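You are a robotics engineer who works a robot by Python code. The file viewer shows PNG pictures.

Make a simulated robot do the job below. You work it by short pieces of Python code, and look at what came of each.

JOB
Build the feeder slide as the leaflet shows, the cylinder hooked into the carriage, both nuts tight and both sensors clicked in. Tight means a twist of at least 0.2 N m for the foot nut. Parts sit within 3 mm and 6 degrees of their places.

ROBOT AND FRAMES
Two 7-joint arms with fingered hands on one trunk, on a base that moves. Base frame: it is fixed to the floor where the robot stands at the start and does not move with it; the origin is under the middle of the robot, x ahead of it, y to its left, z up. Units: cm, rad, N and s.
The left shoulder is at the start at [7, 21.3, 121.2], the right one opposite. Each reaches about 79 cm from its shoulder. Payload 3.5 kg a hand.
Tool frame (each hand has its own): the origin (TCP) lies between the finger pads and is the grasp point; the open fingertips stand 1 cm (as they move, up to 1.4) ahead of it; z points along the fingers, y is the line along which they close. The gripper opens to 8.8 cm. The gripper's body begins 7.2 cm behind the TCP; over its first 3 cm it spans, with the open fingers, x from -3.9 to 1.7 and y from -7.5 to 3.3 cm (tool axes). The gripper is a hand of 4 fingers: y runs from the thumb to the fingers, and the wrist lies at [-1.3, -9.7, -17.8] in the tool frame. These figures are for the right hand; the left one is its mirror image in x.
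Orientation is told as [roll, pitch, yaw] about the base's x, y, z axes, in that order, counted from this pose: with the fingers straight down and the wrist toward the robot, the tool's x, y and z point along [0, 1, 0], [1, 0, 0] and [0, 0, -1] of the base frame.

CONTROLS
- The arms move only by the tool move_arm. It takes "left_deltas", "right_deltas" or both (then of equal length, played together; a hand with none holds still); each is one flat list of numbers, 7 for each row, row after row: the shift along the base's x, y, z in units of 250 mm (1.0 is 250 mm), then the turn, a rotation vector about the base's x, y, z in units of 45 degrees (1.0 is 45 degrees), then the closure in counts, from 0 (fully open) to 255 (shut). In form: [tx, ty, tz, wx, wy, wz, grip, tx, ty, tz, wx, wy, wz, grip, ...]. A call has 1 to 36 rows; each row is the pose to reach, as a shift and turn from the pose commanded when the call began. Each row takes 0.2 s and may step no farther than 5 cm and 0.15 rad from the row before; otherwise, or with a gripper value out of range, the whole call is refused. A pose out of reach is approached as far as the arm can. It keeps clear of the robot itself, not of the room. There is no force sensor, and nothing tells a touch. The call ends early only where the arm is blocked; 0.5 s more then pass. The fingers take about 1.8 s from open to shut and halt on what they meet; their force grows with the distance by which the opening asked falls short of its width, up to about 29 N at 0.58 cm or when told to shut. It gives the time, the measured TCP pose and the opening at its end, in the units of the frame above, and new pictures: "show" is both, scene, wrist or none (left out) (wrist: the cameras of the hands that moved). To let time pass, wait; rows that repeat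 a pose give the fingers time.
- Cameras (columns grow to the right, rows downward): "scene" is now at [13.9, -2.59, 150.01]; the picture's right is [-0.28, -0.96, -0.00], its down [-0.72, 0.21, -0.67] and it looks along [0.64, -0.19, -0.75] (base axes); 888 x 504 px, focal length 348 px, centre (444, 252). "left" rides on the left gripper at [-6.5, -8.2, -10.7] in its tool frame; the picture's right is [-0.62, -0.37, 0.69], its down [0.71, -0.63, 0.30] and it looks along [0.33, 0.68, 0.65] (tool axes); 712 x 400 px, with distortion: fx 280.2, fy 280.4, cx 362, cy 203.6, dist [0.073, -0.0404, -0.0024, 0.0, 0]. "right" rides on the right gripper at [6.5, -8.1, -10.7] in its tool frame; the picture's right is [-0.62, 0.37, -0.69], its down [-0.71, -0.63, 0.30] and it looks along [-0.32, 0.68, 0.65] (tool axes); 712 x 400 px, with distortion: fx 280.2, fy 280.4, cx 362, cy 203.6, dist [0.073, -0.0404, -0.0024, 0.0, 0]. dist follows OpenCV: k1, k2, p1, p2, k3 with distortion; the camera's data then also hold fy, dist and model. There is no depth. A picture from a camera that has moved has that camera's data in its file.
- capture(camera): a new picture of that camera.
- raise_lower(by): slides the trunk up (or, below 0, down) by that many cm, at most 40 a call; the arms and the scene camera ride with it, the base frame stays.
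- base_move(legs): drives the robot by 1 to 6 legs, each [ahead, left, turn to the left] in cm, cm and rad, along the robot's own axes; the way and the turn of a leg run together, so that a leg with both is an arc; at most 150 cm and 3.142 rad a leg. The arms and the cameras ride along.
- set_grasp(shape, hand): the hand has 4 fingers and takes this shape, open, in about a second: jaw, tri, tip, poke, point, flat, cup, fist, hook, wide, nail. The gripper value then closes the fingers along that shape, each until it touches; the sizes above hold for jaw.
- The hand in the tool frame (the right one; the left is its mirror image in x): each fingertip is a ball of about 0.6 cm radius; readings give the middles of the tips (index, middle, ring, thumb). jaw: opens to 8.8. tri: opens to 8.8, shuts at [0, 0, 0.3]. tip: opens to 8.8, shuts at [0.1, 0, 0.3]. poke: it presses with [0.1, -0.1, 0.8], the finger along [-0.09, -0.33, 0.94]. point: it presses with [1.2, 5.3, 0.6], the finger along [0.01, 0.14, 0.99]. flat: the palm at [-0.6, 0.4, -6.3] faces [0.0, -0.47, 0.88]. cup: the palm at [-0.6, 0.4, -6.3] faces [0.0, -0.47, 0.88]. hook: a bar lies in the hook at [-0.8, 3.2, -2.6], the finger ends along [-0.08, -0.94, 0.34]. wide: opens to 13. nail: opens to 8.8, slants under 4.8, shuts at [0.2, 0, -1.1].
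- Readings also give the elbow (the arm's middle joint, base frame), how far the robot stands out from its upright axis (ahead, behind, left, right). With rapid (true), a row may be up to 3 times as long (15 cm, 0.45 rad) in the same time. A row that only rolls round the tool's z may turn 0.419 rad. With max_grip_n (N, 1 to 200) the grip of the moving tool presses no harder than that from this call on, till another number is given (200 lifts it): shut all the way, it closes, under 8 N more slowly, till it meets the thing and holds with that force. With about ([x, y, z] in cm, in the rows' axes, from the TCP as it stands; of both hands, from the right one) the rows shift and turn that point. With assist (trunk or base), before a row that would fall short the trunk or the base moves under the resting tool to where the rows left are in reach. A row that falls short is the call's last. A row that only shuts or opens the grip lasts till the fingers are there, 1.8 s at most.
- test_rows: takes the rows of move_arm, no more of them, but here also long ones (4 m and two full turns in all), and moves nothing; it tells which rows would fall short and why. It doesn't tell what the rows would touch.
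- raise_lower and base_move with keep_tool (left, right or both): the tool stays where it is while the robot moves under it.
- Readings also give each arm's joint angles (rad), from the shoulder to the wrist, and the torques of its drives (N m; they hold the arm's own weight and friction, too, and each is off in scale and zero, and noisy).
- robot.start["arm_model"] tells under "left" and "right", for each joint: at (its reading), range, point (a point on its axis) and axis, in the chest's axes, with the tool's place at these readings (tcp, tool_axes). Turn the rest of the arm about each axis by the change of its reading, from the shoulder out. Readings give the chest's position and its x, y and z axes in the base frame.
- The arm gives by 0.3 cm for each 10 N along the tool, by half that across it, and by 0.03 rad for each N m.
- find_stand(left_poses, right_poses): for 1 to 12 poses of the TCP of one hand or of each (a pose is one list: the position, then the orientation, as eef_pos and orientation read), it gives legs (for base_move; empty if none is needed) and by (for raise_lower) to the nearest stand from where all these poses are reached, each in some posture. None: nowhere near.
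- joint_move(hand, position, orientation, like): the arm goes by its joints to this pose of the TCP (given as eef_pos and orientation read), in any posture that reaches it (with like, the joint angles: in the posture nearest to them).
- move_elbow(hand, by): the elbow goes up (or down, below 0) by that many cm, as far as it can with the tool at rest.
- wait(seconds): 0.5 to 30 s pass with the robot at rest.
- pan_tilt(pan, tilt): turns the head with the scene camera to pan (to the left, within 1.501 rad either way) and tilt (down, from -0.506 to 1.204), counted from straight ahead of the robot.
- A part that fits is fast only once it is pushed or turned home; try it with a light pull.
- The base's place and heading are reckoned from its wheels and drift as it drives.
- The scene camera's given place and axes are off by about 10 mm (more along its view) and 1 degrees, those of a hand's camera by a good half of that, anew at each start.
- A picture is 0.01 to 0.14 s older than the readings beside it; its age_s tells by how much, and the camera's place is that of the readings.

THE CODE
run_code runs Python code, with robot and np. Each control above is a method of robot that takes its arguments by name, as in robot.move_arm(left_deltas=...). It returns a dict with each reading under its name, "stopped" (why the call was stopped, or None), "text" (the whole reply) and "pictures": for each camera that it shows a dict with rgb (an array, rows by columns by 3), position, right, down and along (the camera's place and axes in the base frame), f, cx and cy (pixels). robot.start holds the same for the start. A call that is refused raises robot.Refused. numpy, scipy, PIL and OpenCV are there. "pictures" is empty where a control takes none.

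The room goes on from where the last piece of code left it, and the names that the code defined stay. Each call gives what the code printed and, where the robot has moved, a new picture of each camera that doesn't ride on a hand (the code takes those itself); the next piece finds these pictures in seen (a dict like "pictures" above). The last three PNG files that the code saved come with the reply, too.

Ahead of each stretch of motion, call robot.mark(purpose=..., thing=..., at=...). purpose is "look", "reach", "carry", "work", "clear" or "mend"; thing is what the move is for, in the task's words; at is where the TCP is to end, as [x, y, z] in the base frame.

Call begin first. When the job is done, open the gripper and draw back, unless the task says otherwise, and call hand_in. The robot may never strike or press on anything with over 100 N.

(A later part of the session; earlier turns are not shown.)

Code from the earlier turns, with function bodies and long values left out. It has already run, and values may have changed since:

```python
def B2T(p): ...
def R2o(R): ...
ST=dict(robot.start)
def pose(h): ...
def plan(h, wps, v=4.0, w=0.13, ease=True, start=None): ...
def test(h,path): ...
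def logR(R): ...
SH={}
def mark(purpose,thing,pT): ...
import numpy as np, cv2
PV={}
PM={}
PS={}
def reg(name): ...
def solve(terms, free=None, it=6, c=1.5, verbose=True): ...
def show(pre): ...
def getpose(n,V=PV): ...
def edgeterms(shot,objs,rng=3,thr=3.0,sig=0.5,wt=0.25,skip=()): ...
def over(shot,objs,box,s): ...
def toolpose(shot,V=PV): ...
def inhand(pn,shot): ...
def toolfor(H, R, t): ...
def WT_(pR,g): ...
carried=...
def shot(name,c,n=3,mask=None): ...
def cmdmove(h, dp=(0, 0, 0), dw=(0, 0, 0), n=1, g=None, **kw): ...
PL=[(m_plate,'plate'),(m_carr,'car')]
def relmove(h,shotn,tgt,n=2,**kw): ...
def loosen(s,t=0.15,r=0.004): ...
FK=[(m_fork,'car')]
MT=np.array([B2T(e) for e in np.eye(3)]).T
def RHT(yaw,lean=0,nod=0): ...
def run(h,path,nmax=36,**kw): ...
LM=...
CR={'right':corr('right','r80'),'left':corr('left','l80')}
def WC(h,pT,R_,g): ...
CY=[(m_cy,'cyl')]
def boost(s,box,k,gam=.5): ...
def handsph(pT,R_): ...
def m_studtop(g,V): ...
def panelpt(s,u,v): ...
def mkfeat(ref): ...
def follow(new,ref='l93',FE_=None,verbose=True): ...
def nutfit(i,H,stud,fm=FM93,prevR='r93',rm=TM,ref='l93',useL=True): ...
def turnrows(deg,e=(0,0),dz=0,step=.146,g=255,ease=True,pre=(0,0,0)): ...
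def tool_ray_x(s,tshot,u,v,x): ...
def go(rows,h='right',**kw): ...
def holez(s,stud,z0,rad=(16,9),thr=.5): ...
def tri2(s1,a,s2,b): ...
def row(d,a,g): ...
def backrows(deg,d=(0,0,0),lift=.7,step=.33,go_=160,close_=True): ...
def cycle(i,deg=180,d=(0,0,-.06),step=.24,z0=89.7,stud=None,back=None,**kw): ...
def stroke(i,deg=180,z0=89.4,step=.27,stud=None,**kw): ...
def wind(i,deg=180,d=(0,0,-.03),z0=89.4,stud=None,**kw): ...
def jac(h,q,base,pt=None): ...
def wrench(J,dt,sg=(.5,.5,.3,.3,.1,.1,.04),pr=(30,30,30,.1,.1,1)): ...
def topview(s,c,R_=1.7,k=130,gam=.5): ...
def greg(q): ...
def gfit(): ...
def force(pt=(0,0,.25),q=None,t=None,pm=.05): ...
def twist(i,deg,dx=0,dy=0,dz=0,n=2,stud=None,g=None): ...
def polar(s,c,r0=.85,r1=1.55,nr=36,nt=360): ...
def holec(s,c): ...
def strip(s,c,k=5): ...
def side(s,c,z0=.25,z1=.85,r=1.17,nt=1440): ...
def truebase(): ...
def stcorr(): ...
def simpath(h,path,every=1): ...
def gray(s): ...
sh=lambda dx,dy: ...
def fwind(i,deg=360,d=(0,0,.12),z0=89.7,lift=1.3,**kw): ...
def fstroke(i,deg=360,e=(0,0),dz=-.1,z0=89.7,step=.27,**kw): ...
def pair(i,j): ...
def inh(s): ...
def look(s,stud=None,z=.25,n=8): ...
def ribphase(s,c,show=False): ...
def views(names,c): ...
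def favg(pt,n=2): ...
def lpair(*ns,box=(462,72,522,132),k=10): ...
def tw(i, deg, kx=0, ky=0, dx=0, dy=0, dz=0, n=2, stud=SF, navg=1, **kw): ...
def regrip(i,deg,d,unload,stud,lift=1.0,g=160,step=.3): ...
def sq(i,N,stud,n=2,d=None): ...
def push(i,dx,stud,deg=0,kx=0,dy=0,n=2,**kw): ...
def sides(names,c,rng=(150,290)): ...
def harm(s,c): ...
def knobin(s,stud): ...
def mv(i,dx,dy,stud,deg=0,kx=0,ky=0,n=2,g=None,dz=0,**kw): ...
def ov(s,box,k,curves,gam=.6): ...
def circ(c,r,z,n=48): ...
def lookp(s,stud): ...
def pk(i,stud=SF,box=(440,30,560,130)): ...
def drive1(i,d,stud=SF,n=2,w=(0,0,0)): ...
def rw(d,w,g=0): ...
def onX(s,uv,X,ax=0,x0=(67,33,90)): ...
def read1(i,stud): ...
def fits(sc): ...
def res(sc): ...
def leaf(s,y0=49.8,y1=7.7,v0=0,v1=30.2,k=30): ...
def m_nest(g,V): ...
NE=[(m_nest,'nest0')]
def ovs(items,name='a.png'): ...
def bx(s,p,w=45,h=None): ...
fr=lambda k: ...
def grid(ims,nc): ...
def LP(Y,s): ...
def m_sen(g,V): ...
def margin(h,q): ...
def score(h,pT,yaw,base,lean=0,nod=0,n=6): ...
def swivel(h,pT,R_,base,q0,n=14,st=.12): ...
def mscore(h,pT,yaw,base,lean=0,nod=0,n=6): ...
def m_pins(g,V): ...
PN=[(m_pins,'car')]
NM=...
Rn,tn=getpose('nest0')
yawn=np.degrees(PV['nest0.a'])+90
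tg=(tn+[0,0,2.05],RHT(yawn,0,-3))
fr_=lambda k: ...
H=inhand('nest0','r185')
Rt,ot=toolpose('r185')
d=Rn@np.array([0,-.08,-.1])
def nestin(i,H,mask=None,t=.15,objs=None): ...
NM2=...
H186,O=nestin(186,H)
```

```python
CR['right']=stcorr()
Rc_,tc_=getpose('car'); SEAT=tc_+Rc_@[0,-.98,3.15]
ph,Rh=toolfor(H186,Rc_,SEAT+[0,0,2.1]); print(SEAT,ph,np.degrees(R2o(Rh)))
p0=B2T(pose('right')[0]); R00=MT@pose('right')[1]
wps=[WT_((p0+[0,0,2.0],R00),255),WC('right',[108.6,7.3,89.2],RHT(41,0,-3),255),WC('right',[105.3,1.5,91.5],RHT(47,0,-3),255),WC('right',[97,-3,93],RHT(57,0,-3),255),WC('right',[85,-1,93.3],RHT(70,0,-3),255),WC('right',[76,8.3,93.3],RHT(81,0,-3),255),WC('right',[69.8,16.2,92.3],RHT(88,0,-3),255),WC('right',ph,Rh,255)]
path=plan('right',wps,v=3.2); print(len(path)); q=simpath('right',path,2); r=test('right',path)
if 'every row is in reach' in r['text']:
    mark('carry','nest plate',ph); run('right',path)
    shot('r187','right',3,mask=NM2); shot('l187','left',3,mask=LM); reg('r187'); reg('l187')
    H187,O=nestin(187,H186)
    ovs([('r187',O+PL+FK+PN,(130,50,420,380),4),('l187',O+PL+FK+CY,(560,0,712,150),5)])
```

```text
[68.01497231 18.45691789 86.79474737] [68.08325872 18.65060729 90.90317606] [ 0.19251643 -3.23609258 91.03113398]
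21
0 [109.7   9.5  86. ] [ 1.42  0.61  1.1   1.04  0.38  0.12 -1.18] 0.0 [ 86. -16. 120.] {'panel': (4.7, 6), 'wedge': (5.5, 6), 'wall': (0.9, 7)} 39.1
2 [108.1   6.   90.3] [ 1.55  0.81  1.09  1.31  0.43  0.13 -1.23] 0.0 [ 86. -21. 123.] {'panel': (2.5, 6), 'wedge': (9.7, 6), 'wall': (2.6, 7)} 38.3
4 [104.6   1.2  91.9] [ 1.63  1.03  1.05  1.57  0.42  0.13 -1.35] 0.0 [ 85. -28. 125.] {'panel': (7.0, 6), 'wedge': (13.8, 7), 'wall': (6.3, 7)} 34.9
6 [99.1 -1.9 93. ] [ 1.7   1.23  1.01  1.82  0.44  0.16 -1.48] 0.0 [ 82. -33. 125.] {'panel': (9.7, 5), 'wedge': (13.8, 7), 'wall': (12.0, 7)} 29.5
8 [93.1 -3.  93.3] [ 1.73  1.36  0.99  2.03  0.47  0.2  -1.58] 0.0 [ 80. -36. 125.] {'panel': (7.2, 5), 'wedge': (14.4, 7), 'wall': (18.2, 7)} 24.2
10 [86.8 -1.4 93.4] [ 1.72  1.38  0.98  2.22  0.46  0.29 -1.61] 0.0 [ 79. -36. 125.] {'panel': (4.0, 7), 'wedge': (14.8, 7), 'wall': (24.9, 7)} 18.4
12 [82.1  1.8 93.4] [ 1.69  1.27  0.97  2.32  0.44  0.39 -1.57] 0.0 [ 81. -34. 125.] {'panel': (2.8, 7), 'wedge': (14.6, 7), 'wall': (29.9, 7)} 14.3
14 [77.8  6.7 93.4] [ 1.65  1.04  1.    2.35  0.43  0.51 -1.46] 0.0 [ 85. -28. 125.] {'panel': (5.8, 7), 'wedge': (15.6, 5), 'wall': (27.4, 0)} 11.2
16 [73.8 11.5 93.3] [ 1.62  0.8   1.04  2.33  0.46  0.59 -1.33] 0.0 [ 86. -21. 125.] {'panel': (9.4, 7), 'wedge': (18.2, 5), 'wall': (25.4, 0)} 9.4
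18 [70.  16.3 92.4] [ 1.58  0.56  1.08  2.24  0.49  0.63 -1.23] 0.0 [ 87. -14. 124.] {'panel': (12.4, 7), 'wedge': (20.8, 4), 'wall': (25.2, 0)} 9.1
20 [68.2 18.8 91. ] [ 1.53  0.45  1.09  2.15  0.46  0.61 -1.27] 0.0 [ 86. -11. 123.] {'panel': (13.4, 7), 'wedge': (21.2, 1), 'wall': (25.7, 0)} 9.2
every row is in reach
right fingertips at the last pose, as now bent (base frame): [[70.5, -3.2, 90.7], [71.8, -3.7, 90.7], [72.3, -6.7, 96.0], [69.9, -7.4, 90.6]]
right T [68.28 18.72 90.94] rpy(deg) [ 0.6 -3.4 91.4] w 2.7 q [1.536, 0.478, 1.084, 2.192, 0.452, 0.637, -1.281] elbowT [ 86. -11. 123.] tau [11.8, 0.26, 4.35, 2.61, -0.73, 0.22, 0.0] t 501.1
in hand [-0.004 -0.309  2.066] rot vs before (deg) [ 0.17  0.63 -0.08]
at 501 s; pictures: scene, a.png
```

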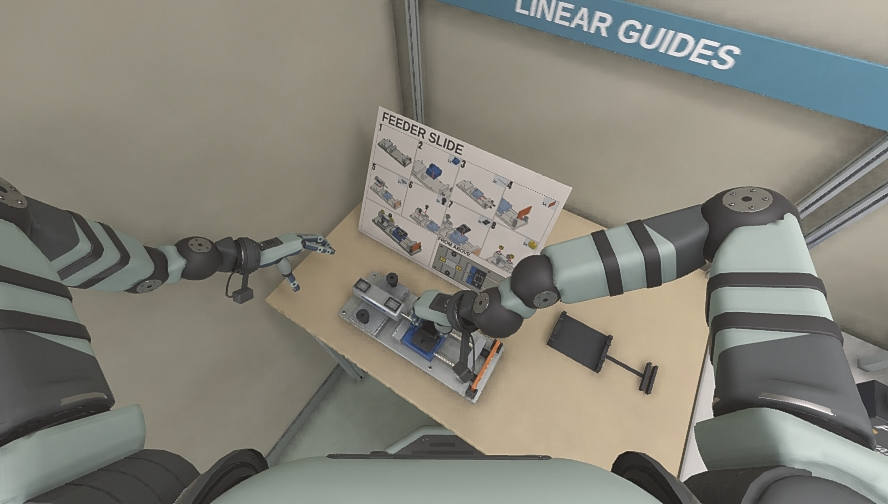

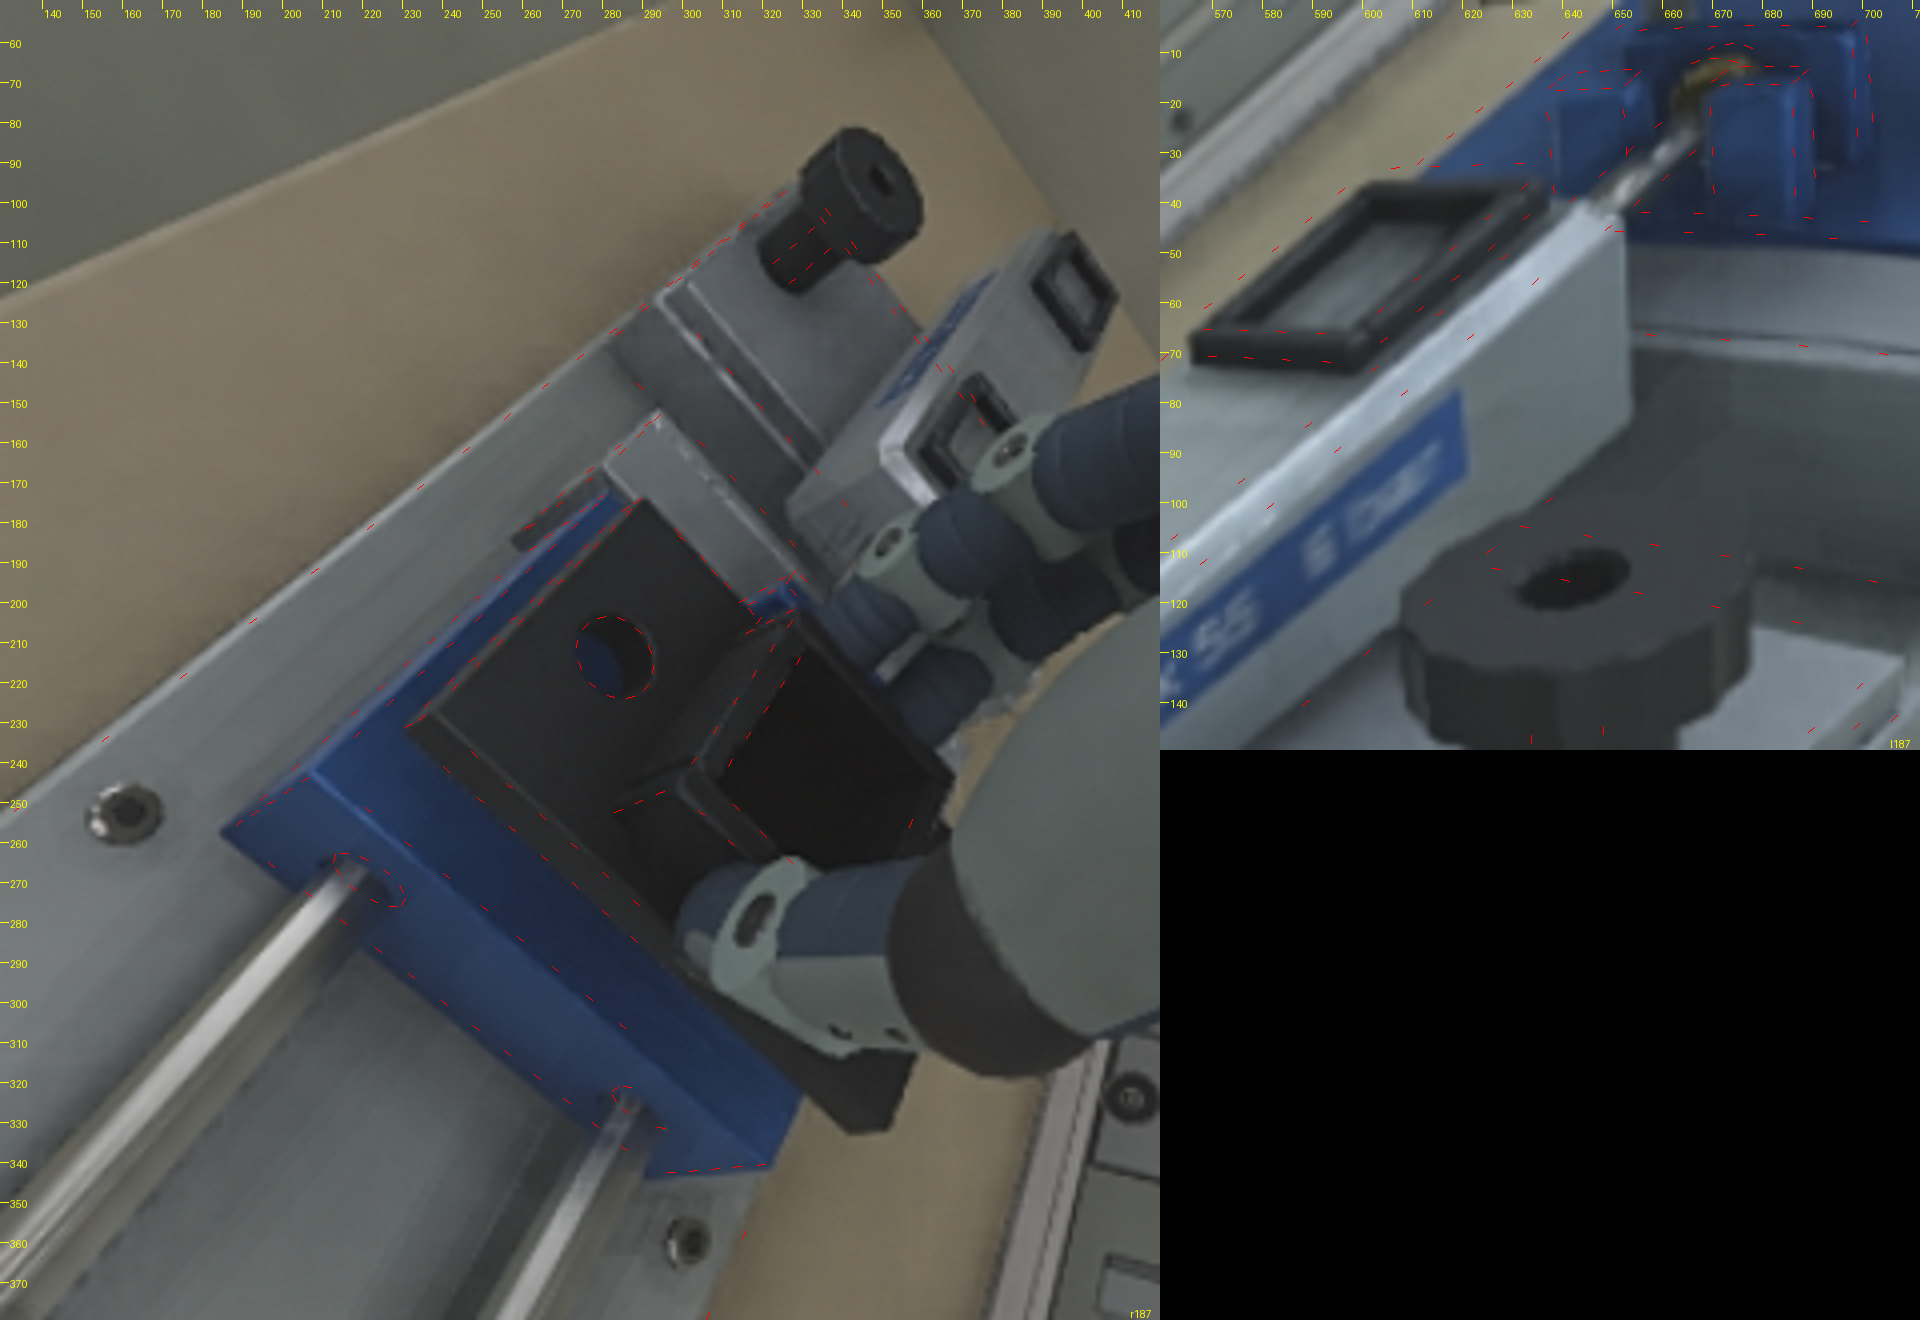

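```python
NM3=[[(296,290),(297,272),(308,263),(328,261),(345,263),(358,260),(366,250),(366,230),(712,100),(712,400),(400,322),(362,314),(338,316),(315,305),(300,296)],[(330,200),(350,175),(375,158),(400,140),(712,100),(440,200),(366,240),(350,220)]]
for s in ('r186','r187'): SH[s]['mask']=NM3
NM4=[[(285,305),(286,288),(300,280),(320,277),(345,273),(362,262),(366,240),(712,100),(712,400),(330,336),(300,320)],[(338,192),(358,170),(400,140),(712,100),(440,200),(365,224),(345,208)]]
SH['r185']['mask']=NM4
def nestfit(i,H,prev=None,t=.1):
    r_=f'r{i}'; n_=f'ne{i}'
    if r_ not in SH: shot(r_,'right',3,mask=NM3)
    loosen(r_,.2,.004); PS[r_+'.t2']=.1
    if prev:
        for k in range(3): PV[f'{r_}.t{k}']=PV[f'{prev}.t{k}']; PV[f'{r_}.r{k}']=PV[f'{prev}.r{k}']
    O=[(m_nest,n_)]; W=PL+CY+FK
    for rg in (3,2,1.5,1.2):
        carried(n_,H,r_,(t,t,t,.02,.02,.02))
        solve(edgeterms(r_,W+O,rg),free=lambda k:k.startswith((r_+'.',n_+'.')),it=2,verbose=False)
        if rg<=2: H=inhand(n_,r_)
    Rn,tn=getpose(n_); Rc_,tc_=getpose('car')
    print('in hand',H[1].round(3),'nest-seat',(Rc_.T@(tn-SEAT)).round(3),'rot',np.degrees(logR(Rc_.T@Rn)).round(2))
    for s in (-1,1): print(' hole',s,(Rc_.T@(tn+Rn@[s*2.77,0,0]-SEAT)-[s*2.77,0,0]).round(3))
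    return H,O
H187,O=nestfit(187,H186); show('r187'); show('ne187')
shot('s187','scene',3); reg('s187')
ovs([('r187',O+PL+FK+CY,(170,120,400,360),5),('s187',O+PL+FK+CY,(385,300,465,380),10)])
```

```text
in hand [ 0.004 -0.311  2.054] nest-seat [-0.088 -0.01   2.03 ] rot [ 0.36  0.33 -0.15]
 hole -1 [-0.088 -0.003  2.046]
 hole 1 [-0.088 -0.017  2.014]
r187.t0=0.05(0.02) r187.r0=0.0016(0.0021) r187.t1=0.10(0.01) r187.r1=-0.0023(0.0026) r187.t2=0.06(0.03) r187.r2=0.0019(0.0009)
ne187.x=67.94(0.02) ne187.y=18.44(0.03) ne187.z=88.83(0.04) ne187.rx=0.0079(0.0098) ne187.ry=0.0106(0.0084) ne187.a=-0.0039(0.0060)
at 501 s; pictures: a.png
```

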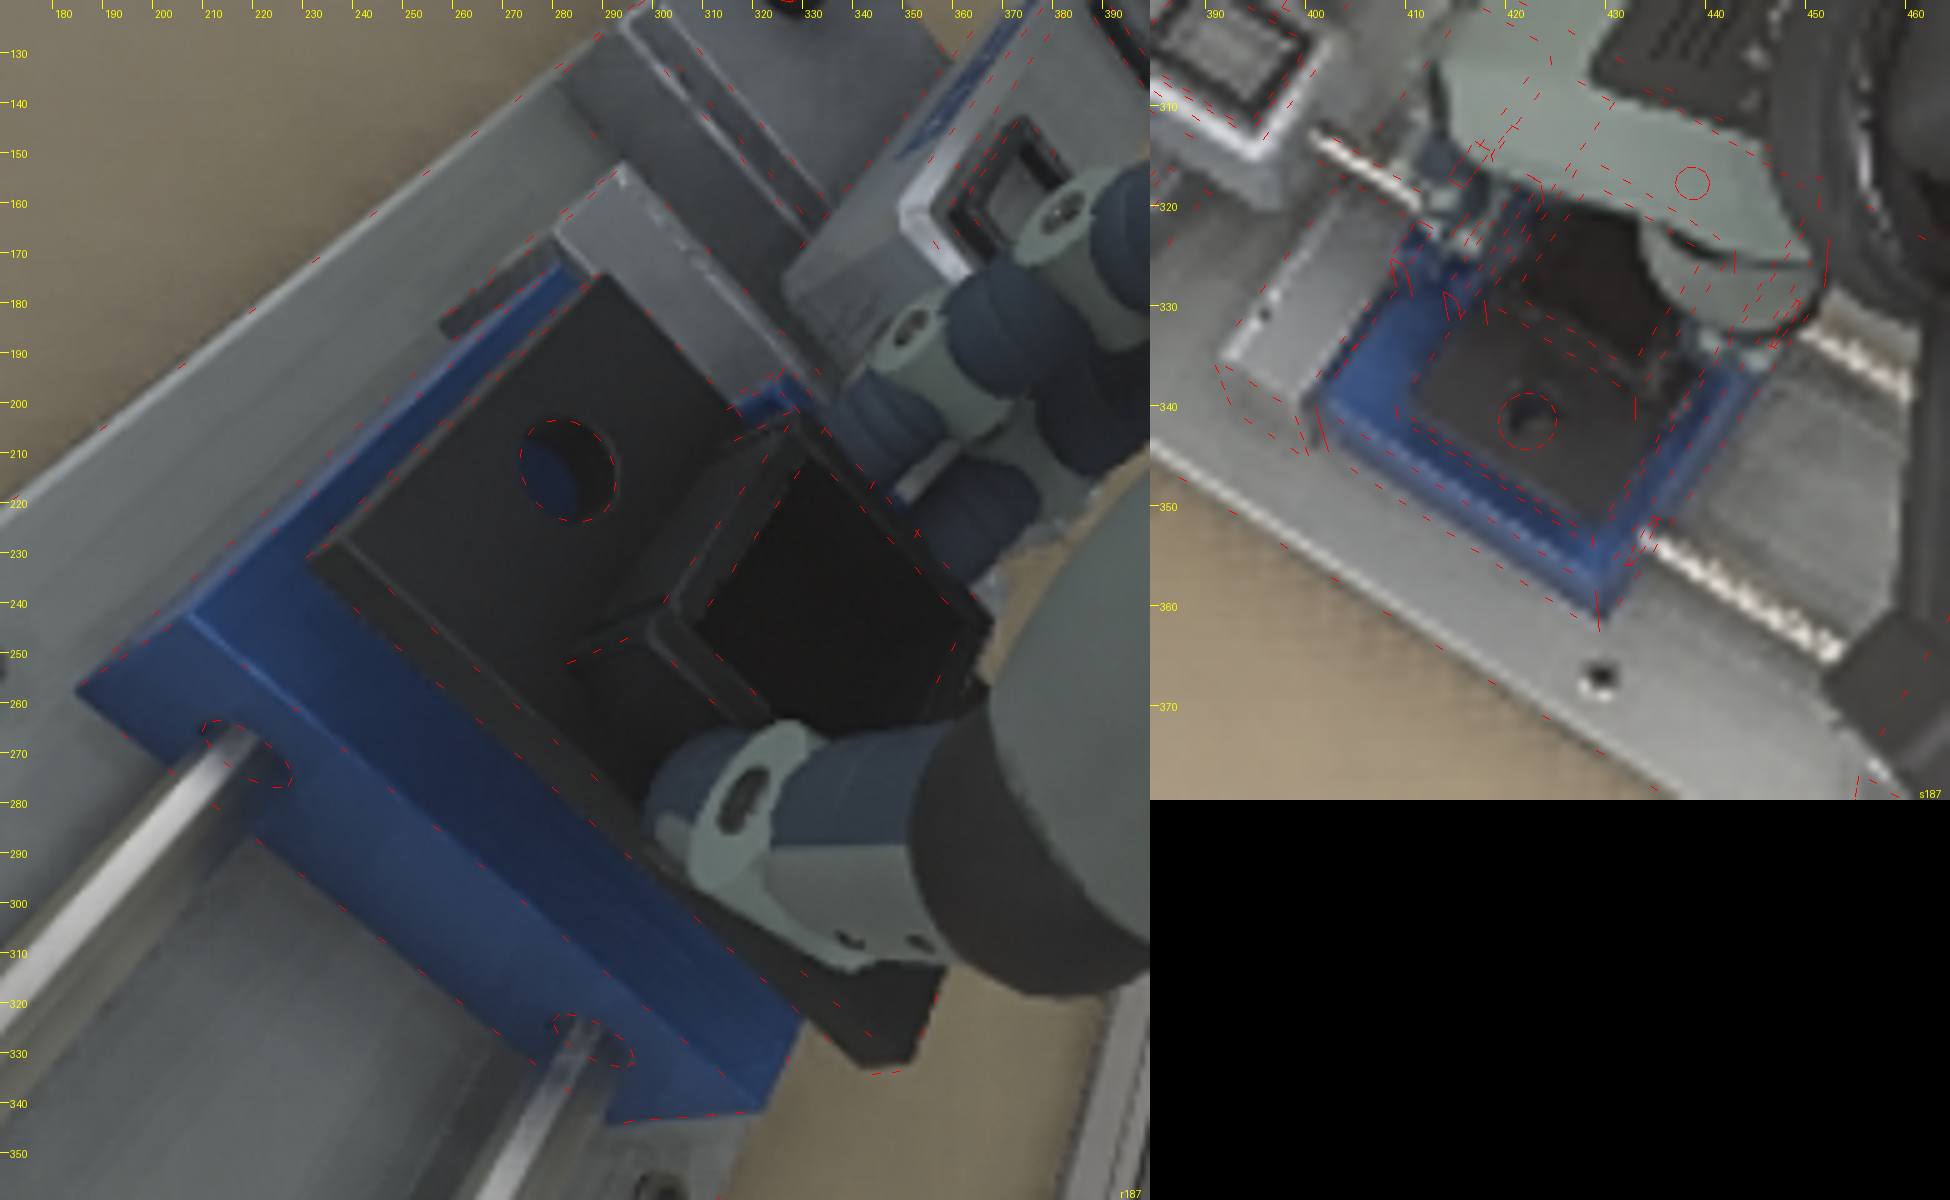

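```python
mark('carry','nest plate',SEAT+[0,0,2.05])
cmdmove('right',Rc_@np.array([.08,.01,-.66]),np.radians([-.2,-.2,.1]),n=2)
H188,O=nestfit(188,H187,'r187'); force(pt=(0,0,2.))
ovs([('r188',O+PL+FK+CY+PN,(170,120,400,360),5),('r188',[],(262,192,304,234),18)])
```

```text
right T [68.35 18.52 90.2 ] rpy(deg) [ 0.1 -3.  91.3] w 2.7 q [1.525, 0.473, 1.073, 2.175, 0.442, 0.635, -1.297] elbowT [ 86. -11. 122.] tau [11.31, -0.09, 4.35, 2.44, -0.79, 0.14, 0.02] t 501.8
in hand [-0.005 -0.287  2.087] nest-seat [ 0.113 -0.246  1.384] rot [0.04 0.56 0.35]
 hole -1 [ 0.113 -0.263  1.411]
 hole 1 [ 0.113 -0.229  1.357]
dtau [ 0.12  0.47 -0.64  1.09 -0.15  0.02 -0.03] wrench [ 0.33  0.11  0.24 -0.06 -0.01 -0.03] sd [0.44 1.2  1.8  0.1  0.05 0.05]
at 502 s; pictures: scene, a.png
```

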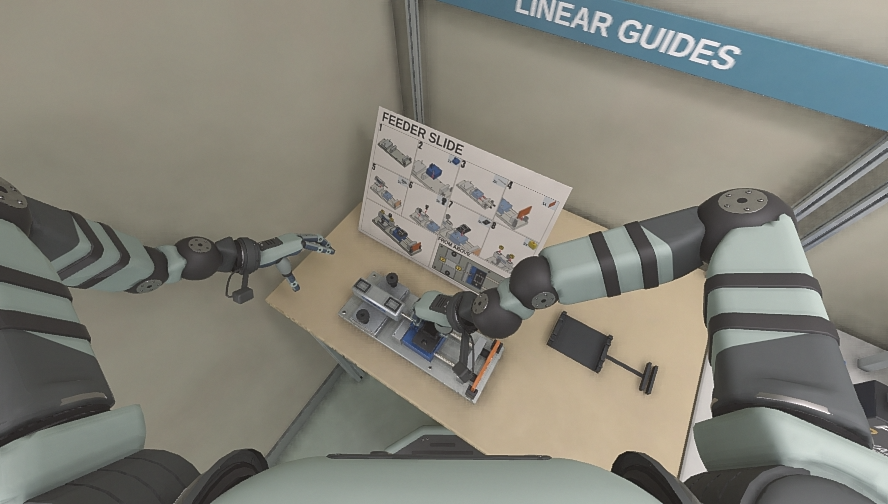

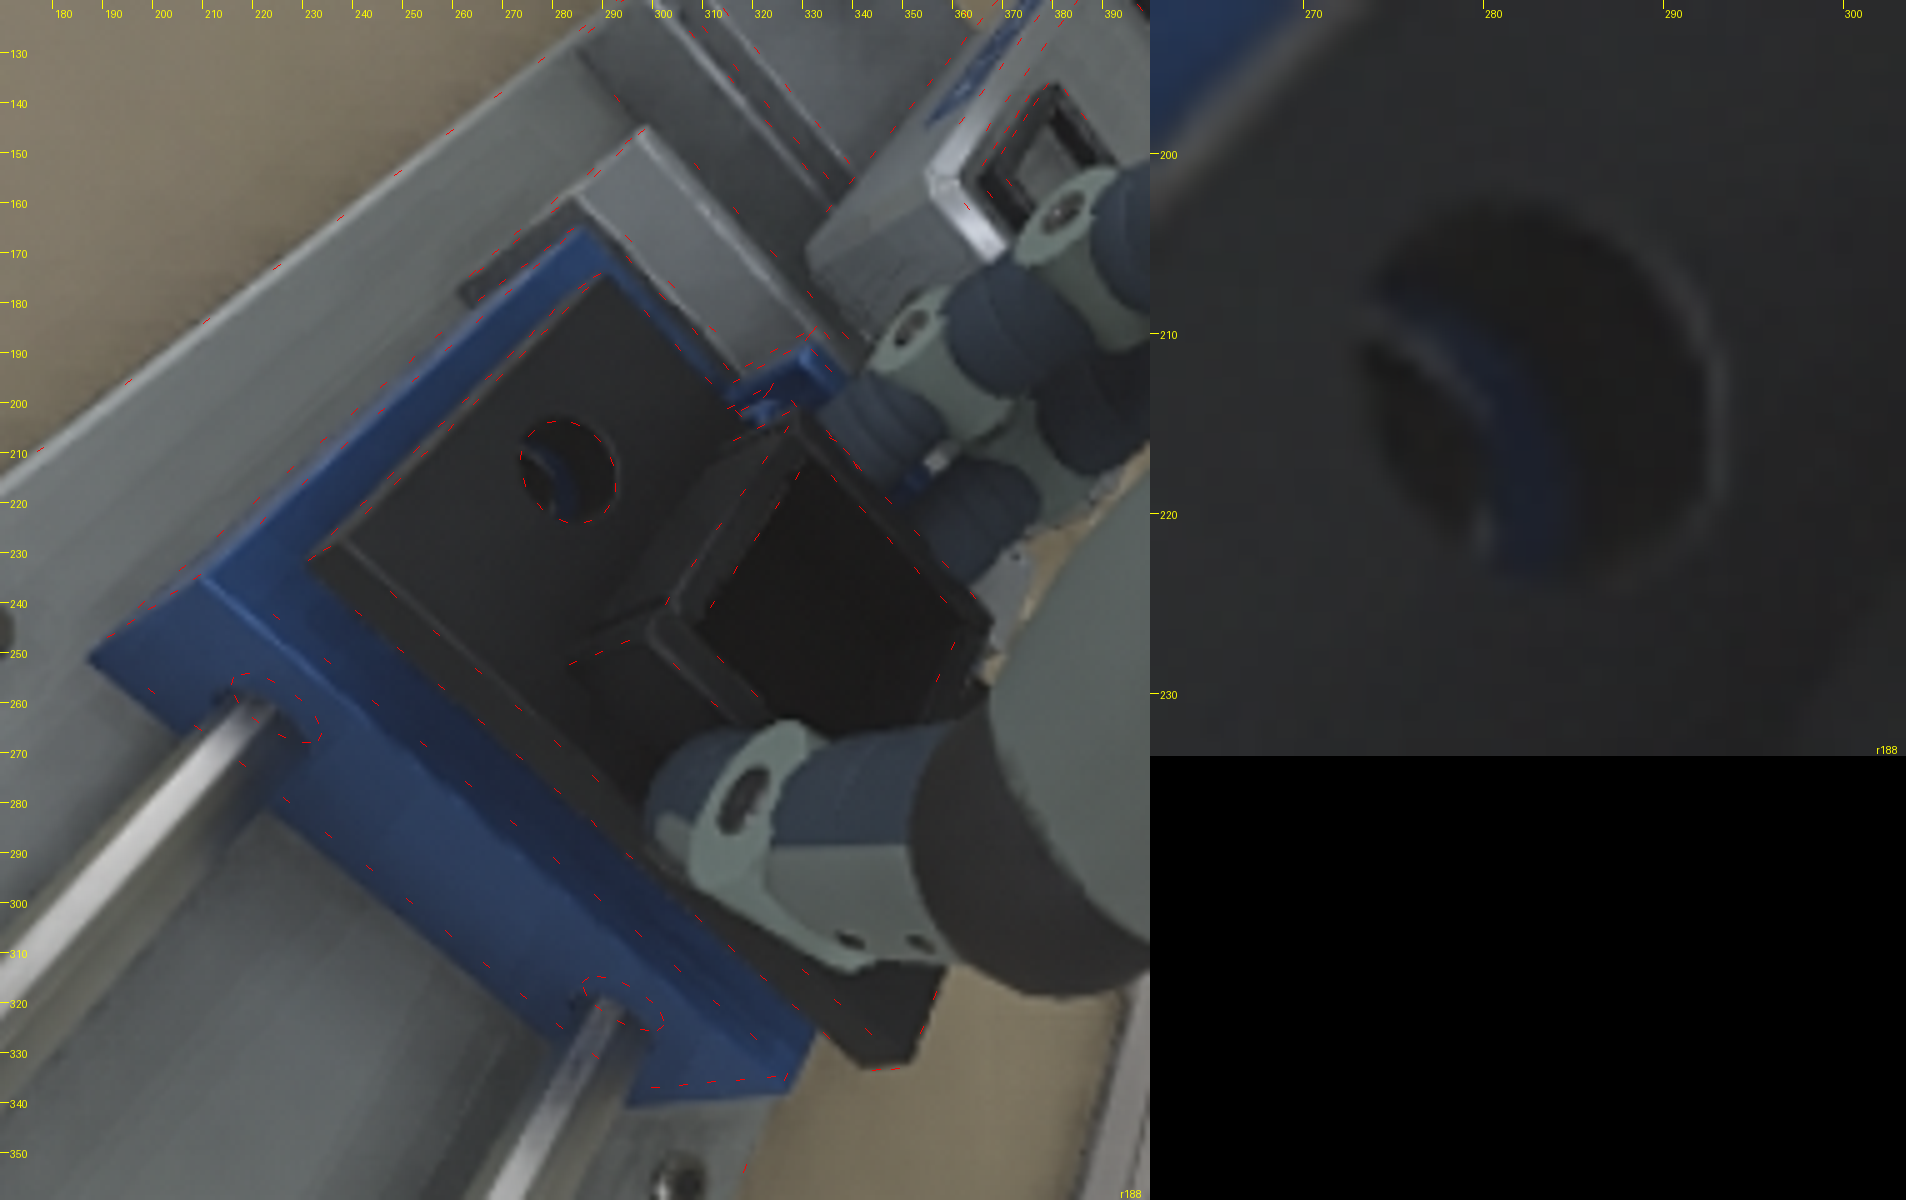

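```python
def nestfit(i,H,prev=None,t=.06,d=None):
    r_=f'r{i}'; n_=f'ne{i}'
    if r_ not in SH: shot(r_,'right',3,mask=NM3)
    loosen(r_,.2,.005); PS[r_+'.t2']=.12
    if prev:
        for k in range(3): PV[f'{r_}.t{k}']=PV[f'{prev}.t{k}']; PV[f'{r_}.r{k}']=PV[f'{prev}.r{k}']
        if d is not None:
            Rp,op=toolpose(prev); Rt,ot=toolpose(r_); w=logR(Rp@Rt.T)
            for k in range(3): PV[f'{r_}.t{k}']+=(op+d-ot)[k]; PV[f'{r_}.r{k}']+=w[k]
    O=[(m_nest,n_)]; W=PL+CY+FK
    SH[r_]['mask']=NM3+[[(226,231),(288,168),(330,195),(372,245),(360,338),(338,338)]]
    for rg in (4,3,2.5,2,1.5): solve(edgeterms(r_,W,rg),free=lambda k:k.startswith(r_+'.'),it=2,verbose=False)
    SH[r_]['mask']=NM3
    for rg in (3,2,1.5,1.2):
        carried(n_,H,r_,(t,t,t,.02,.02,.02))
        solve(edgeterms(r_,W+O,rg),free=lambda k:k.startswith((r_+'.',n_+'.')),it=2,verbose=False)
        if rg<=1.5: H=inhand(n_,r_)
    Rn,tn=getpose(n_); Rc_,tc_=getpose('car')
    print('in hand',H[1].round(3),'nest-seat',(Rc_.T@(tn-SEAT)).round(3),'rot',np.degrees(logR(Rc_.T@Rn)).round(2))
    for s in (-1,1): print(' hole',s,(Rc_.T@(tn+Rn@[s*2.77,0,0]-SEAT)-[s*2.77,0,0]).round(3))
    return H,O
H188,O=nestfit(188,H187,'r187',d=np.array([.08,.01,-.66])); show('r188')
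def m_nesth(g,V): 
    g.circ([-V['E.px'],0,0],2,V['E.r1'],24,'h1'); g.circ([-V['E.px'],0,V['E.t']],2,V['E.r1'],24,'h1')
ovs([('r188',O+PL+FK+CY+PN,(170,120,400,360),5),('r188',[(m_nesth,'ne188')]+PN,(262,192,304,234),18)])
```

```text
in hand [-0.002 -0.298  2.071] nest-seat [ 0.097 -0.035  1.364] rot [-0.13  0.44  0.33]
 hole -1 [ 0.097 -0.051  1.386]
 hole 1 [ 0.097 -0.019  1.343]
r188.t0=-0.08(0.01) r188.r0=0.0017(0.0020) r188.t1=0.29(0.01) r188.r1=-0.0029(0.0027) r188.t2=0.16(0.02) r188.r2=0.0020(0.0009)
at 502 s; pictures: a.png
```

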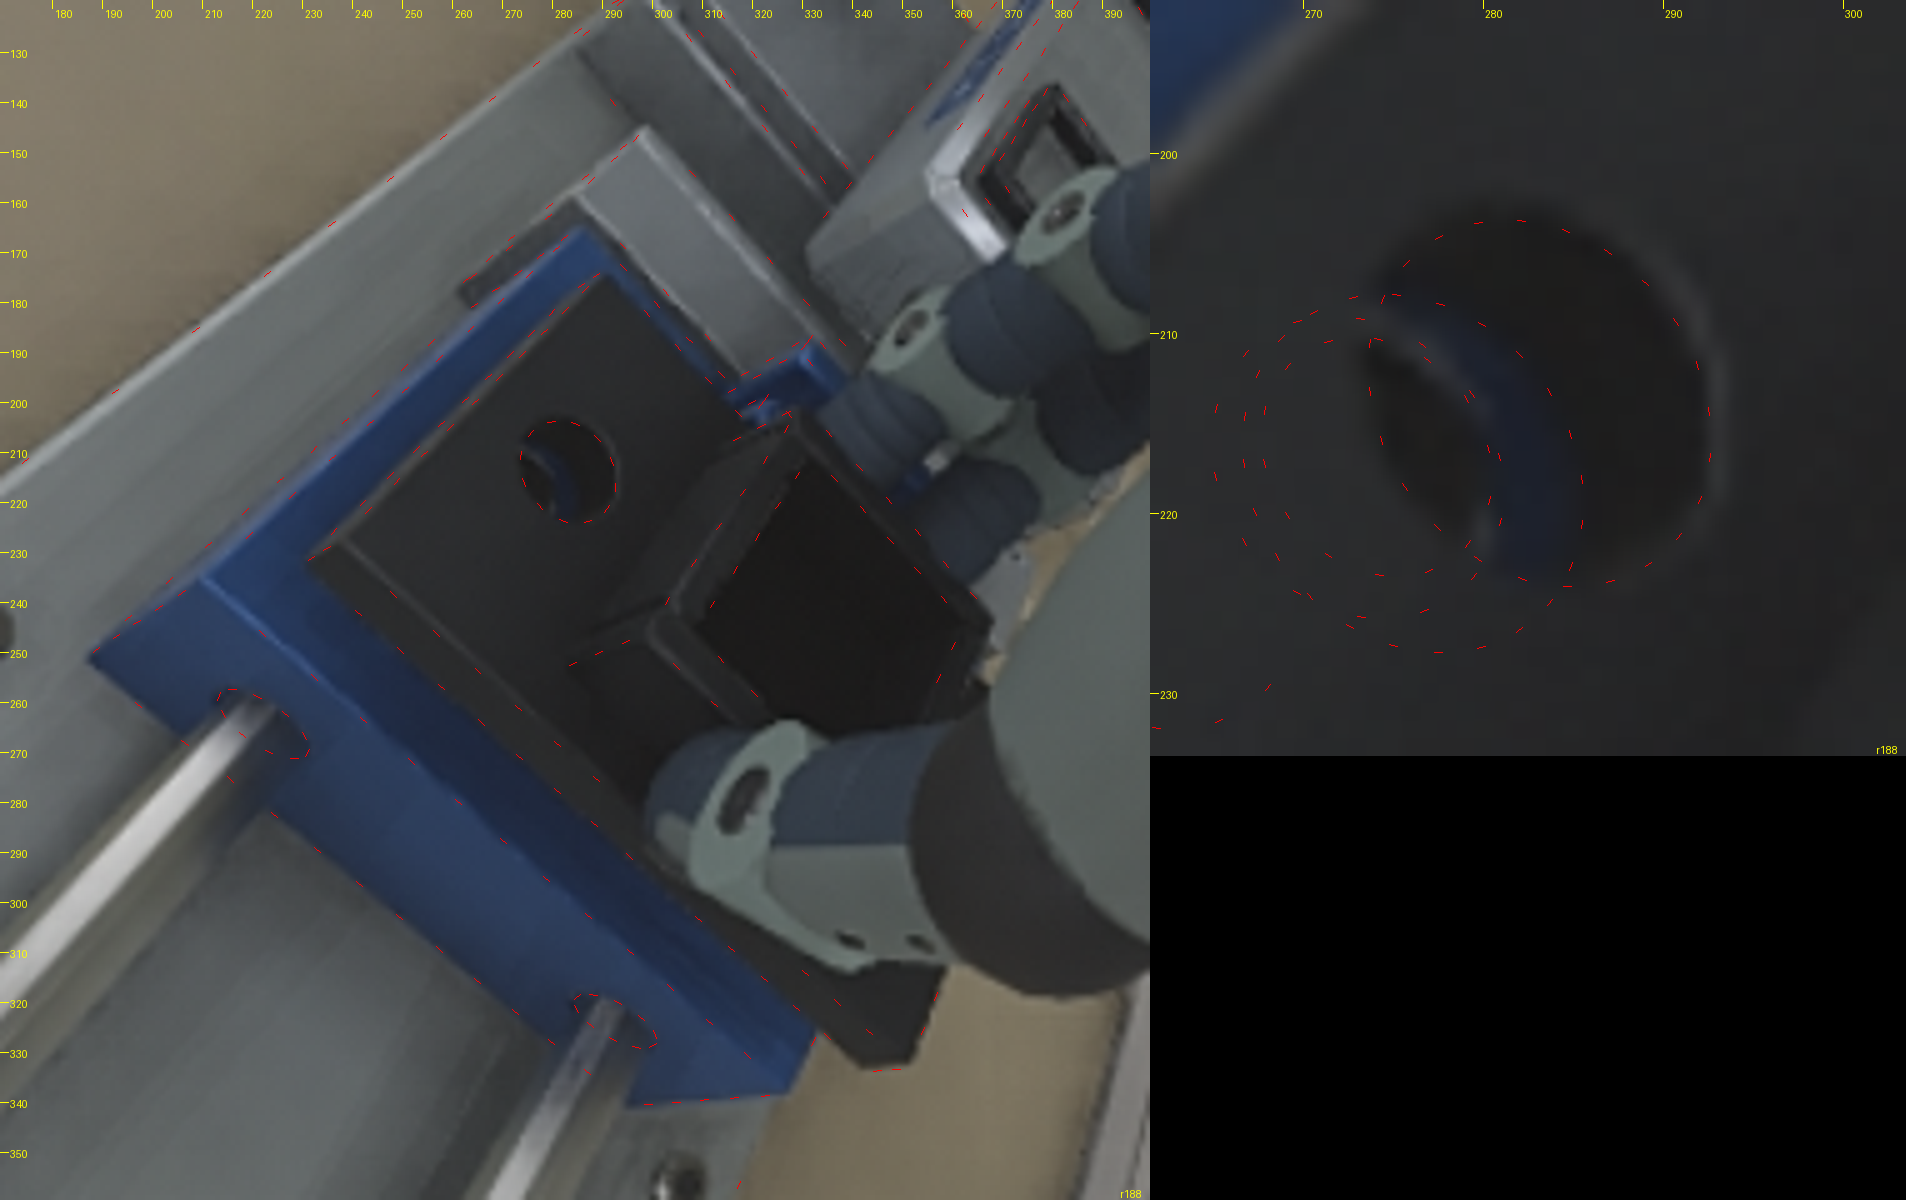

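```python
L_=Rc_@np.array([-.075,.03,0])
go(row(L_+[0,0,-.04],-.002,255)+row(L_+[0,0,-.25],-.004,255)+row(L_+[0,0,-.55],-.004,255)+row(L_+[0,0,-.85],-.004,255)+row(L_+[0,0,-1.0],-.004,255))
H189,O=nestfit(189,H188,'r188',d=L_+[0,0,-1.0],t=.15); force(pt=(0,0,2.)); print(ST['right_fingertips'])
ovs([('r189',O+PL+FK+CY+PN,(170,120,400,360),5),('r189',[(m_nesth,'ne189')]+PN,(262,192,304,234),18)])
```

```text
right T [68.28 18.76 89.14] rpy(deg) [ 0.2 -3.  91.3] w 2.7 q [1.496, 0.466, 1.058, 2.152, 0.405, 0.644, -1.333] elbowT [ 86. -11. 122.] tau [11.43, -0.3, 4.02, 2.62, -0.7, 0.23, -0.02] t 503.1
in hand [-0.014 -0.308  2.067] nest-seat [ 0.003 -0.001  0.315] rot [0.38 0.01 0.47]
 hole -1 [ 0.003 -0.024  0.315]
 hole 1 [0.003 0.021 0.314]
dtau [ 0.25  0.29 -0.94  1.12 -0.05  0.12 -0.07] wrench [-0.1   0.05  0.67 -0.07 -0.01 -0.05] sd [0.44 1.21 1.83 0.1  0.05 0.05]
[[0.62, 1.91, 0.33], [-0.79, 1.78, 0.32], [-2.07, -0.41, -5.49], [0.02, -2.29, 0.31]]
at 503 s; pictures: scene, a.png
```

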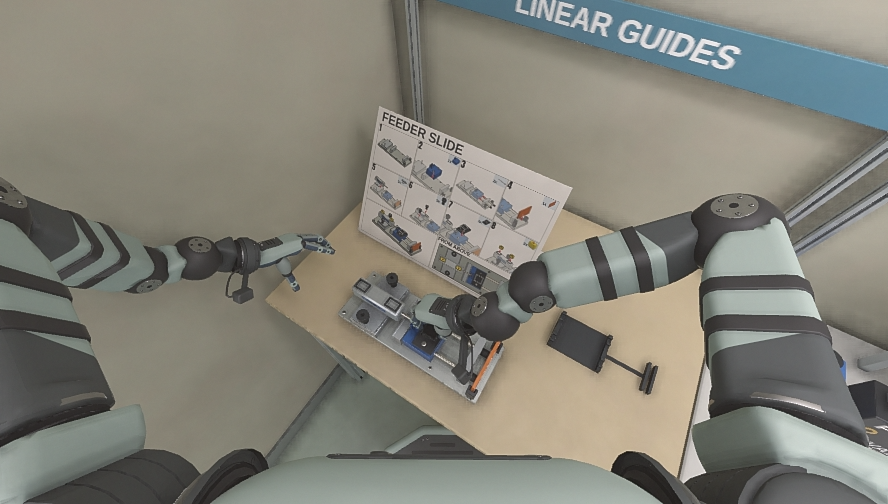

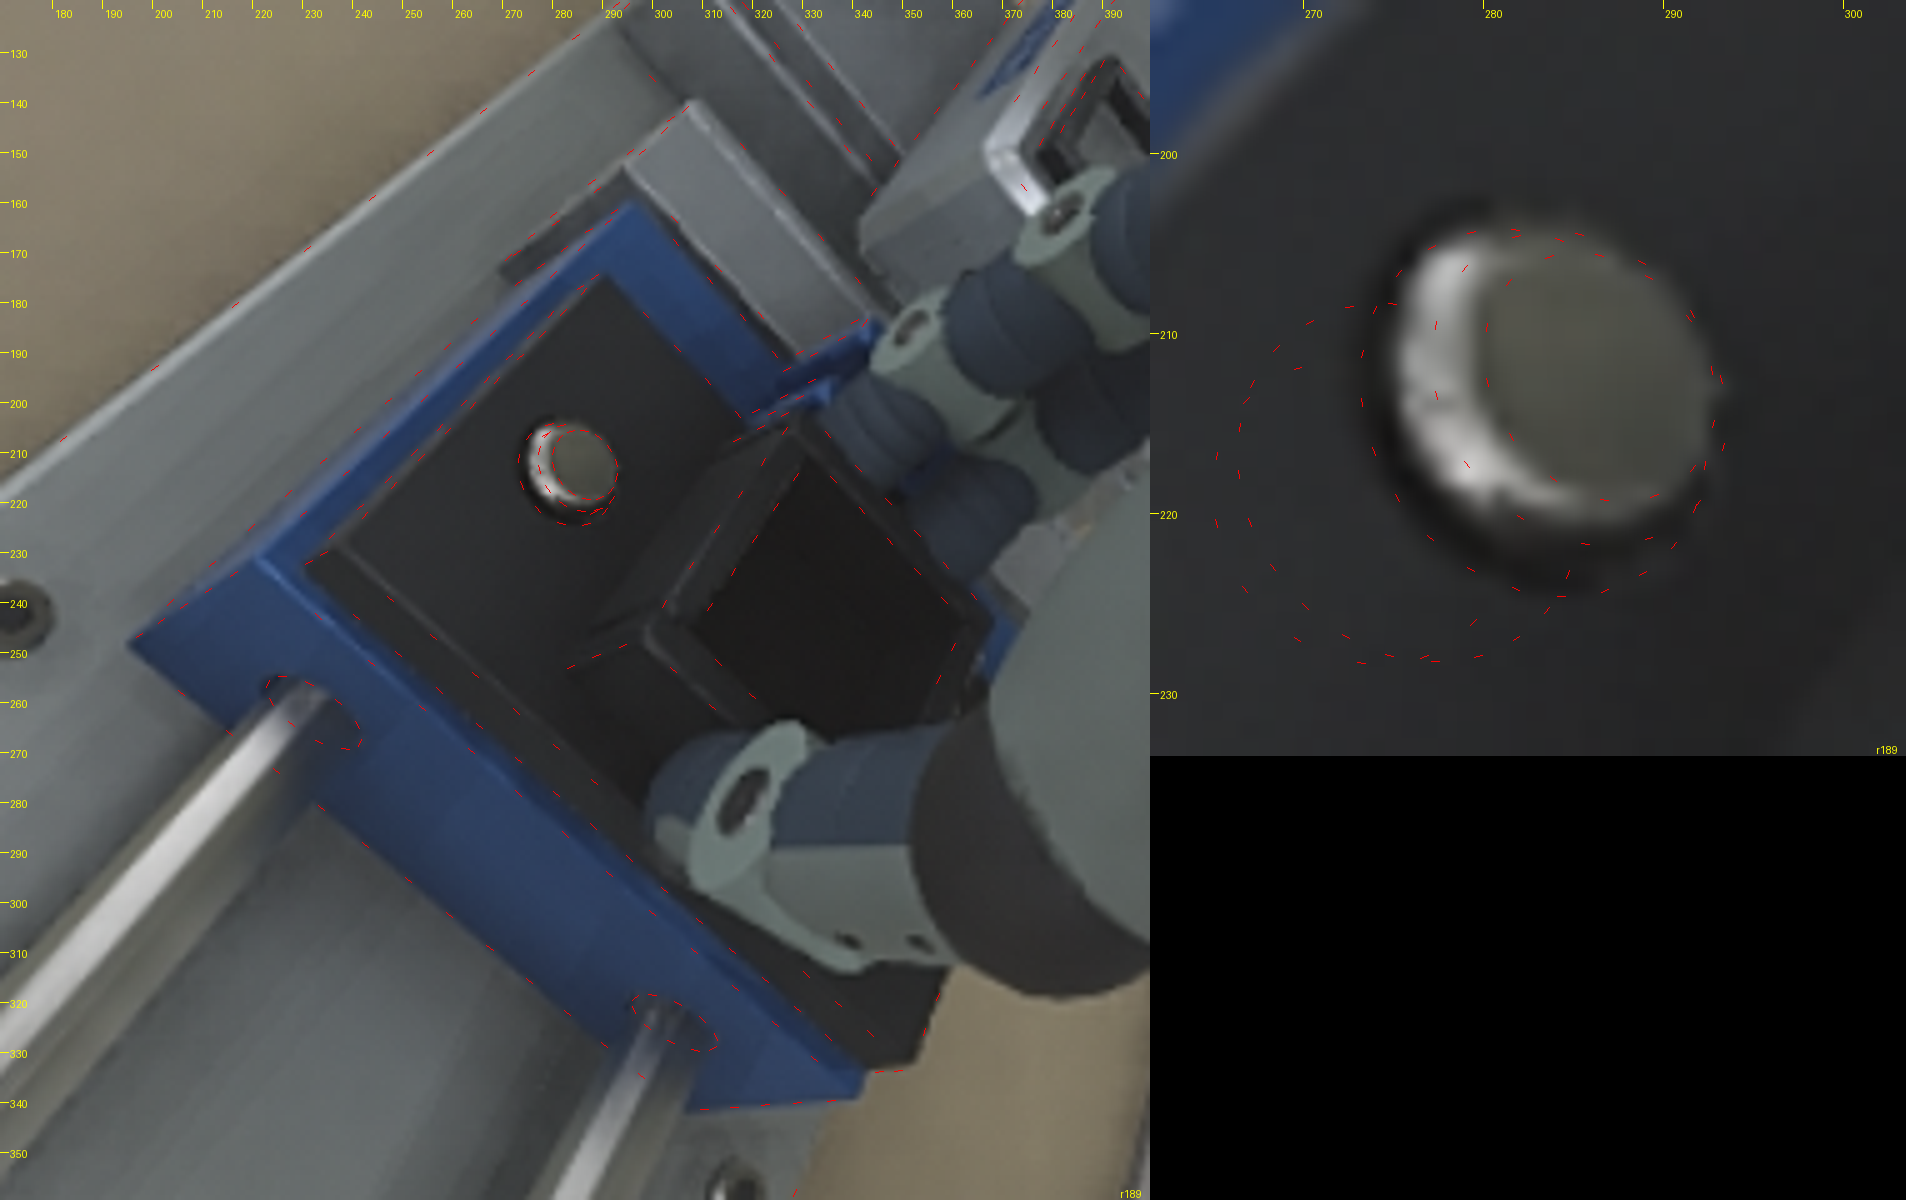

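```python
mark('work','nest plate',SEAT+[0,0,2.0])
go(row([0,0,-.25],0,255)+row([0,0,-.5],0,255)+row([0,0,-.6],0,255))
H190,O=nestfit(190,H189,'r189',d=np.array([0,0,-.35]),t=.15); force(pt=(0,0,2.)); print(ST['right_fingertips'])
ovs([('r190',O+PL+FK+CY+PN,(170,120,400,360),5),('r190',[(m_nesth,'ne190')]+PN,(262,192,304,234),18)])
```

```text
right T [68.12 18.87 88.96] rpy(deg) [ 0.2 -3.3 91.3] w 2.7 q [1.489, 0.468, 1.051, 2.145, 0.387, 0.648, -1.351] elbowT [ 86. -11. 121.] tau [9.48, -0.05, 2.77, 1.17, -0.14, 0.11, -0.06] t 503.8
in hand [-0.017 -0.323  2.062] nest-seat [-0.002  0.015  0.069] rot [ 1.51 -0.11  0.01]
 hole -1 [-0.002  0.015  0.064]
 hole 1 [-0.002  0.015  0.075]
dtau [-1.7   0.55 -2.18 -0.36  0.51  0.01 -0.11] wrench [-0.02  1.56  7.47 -0.05 -0.   -0.07] sd [0.44 1.22 1.85 0.1  0.05 0.05]
[[0.7, 1.77, 0.26], [-0.67, 1.65, 0.27], [-2.07, -0.41, -5.49], [-0.04, -2.37, 0.35]]
at 504 s; pictures: scene, a.png
```

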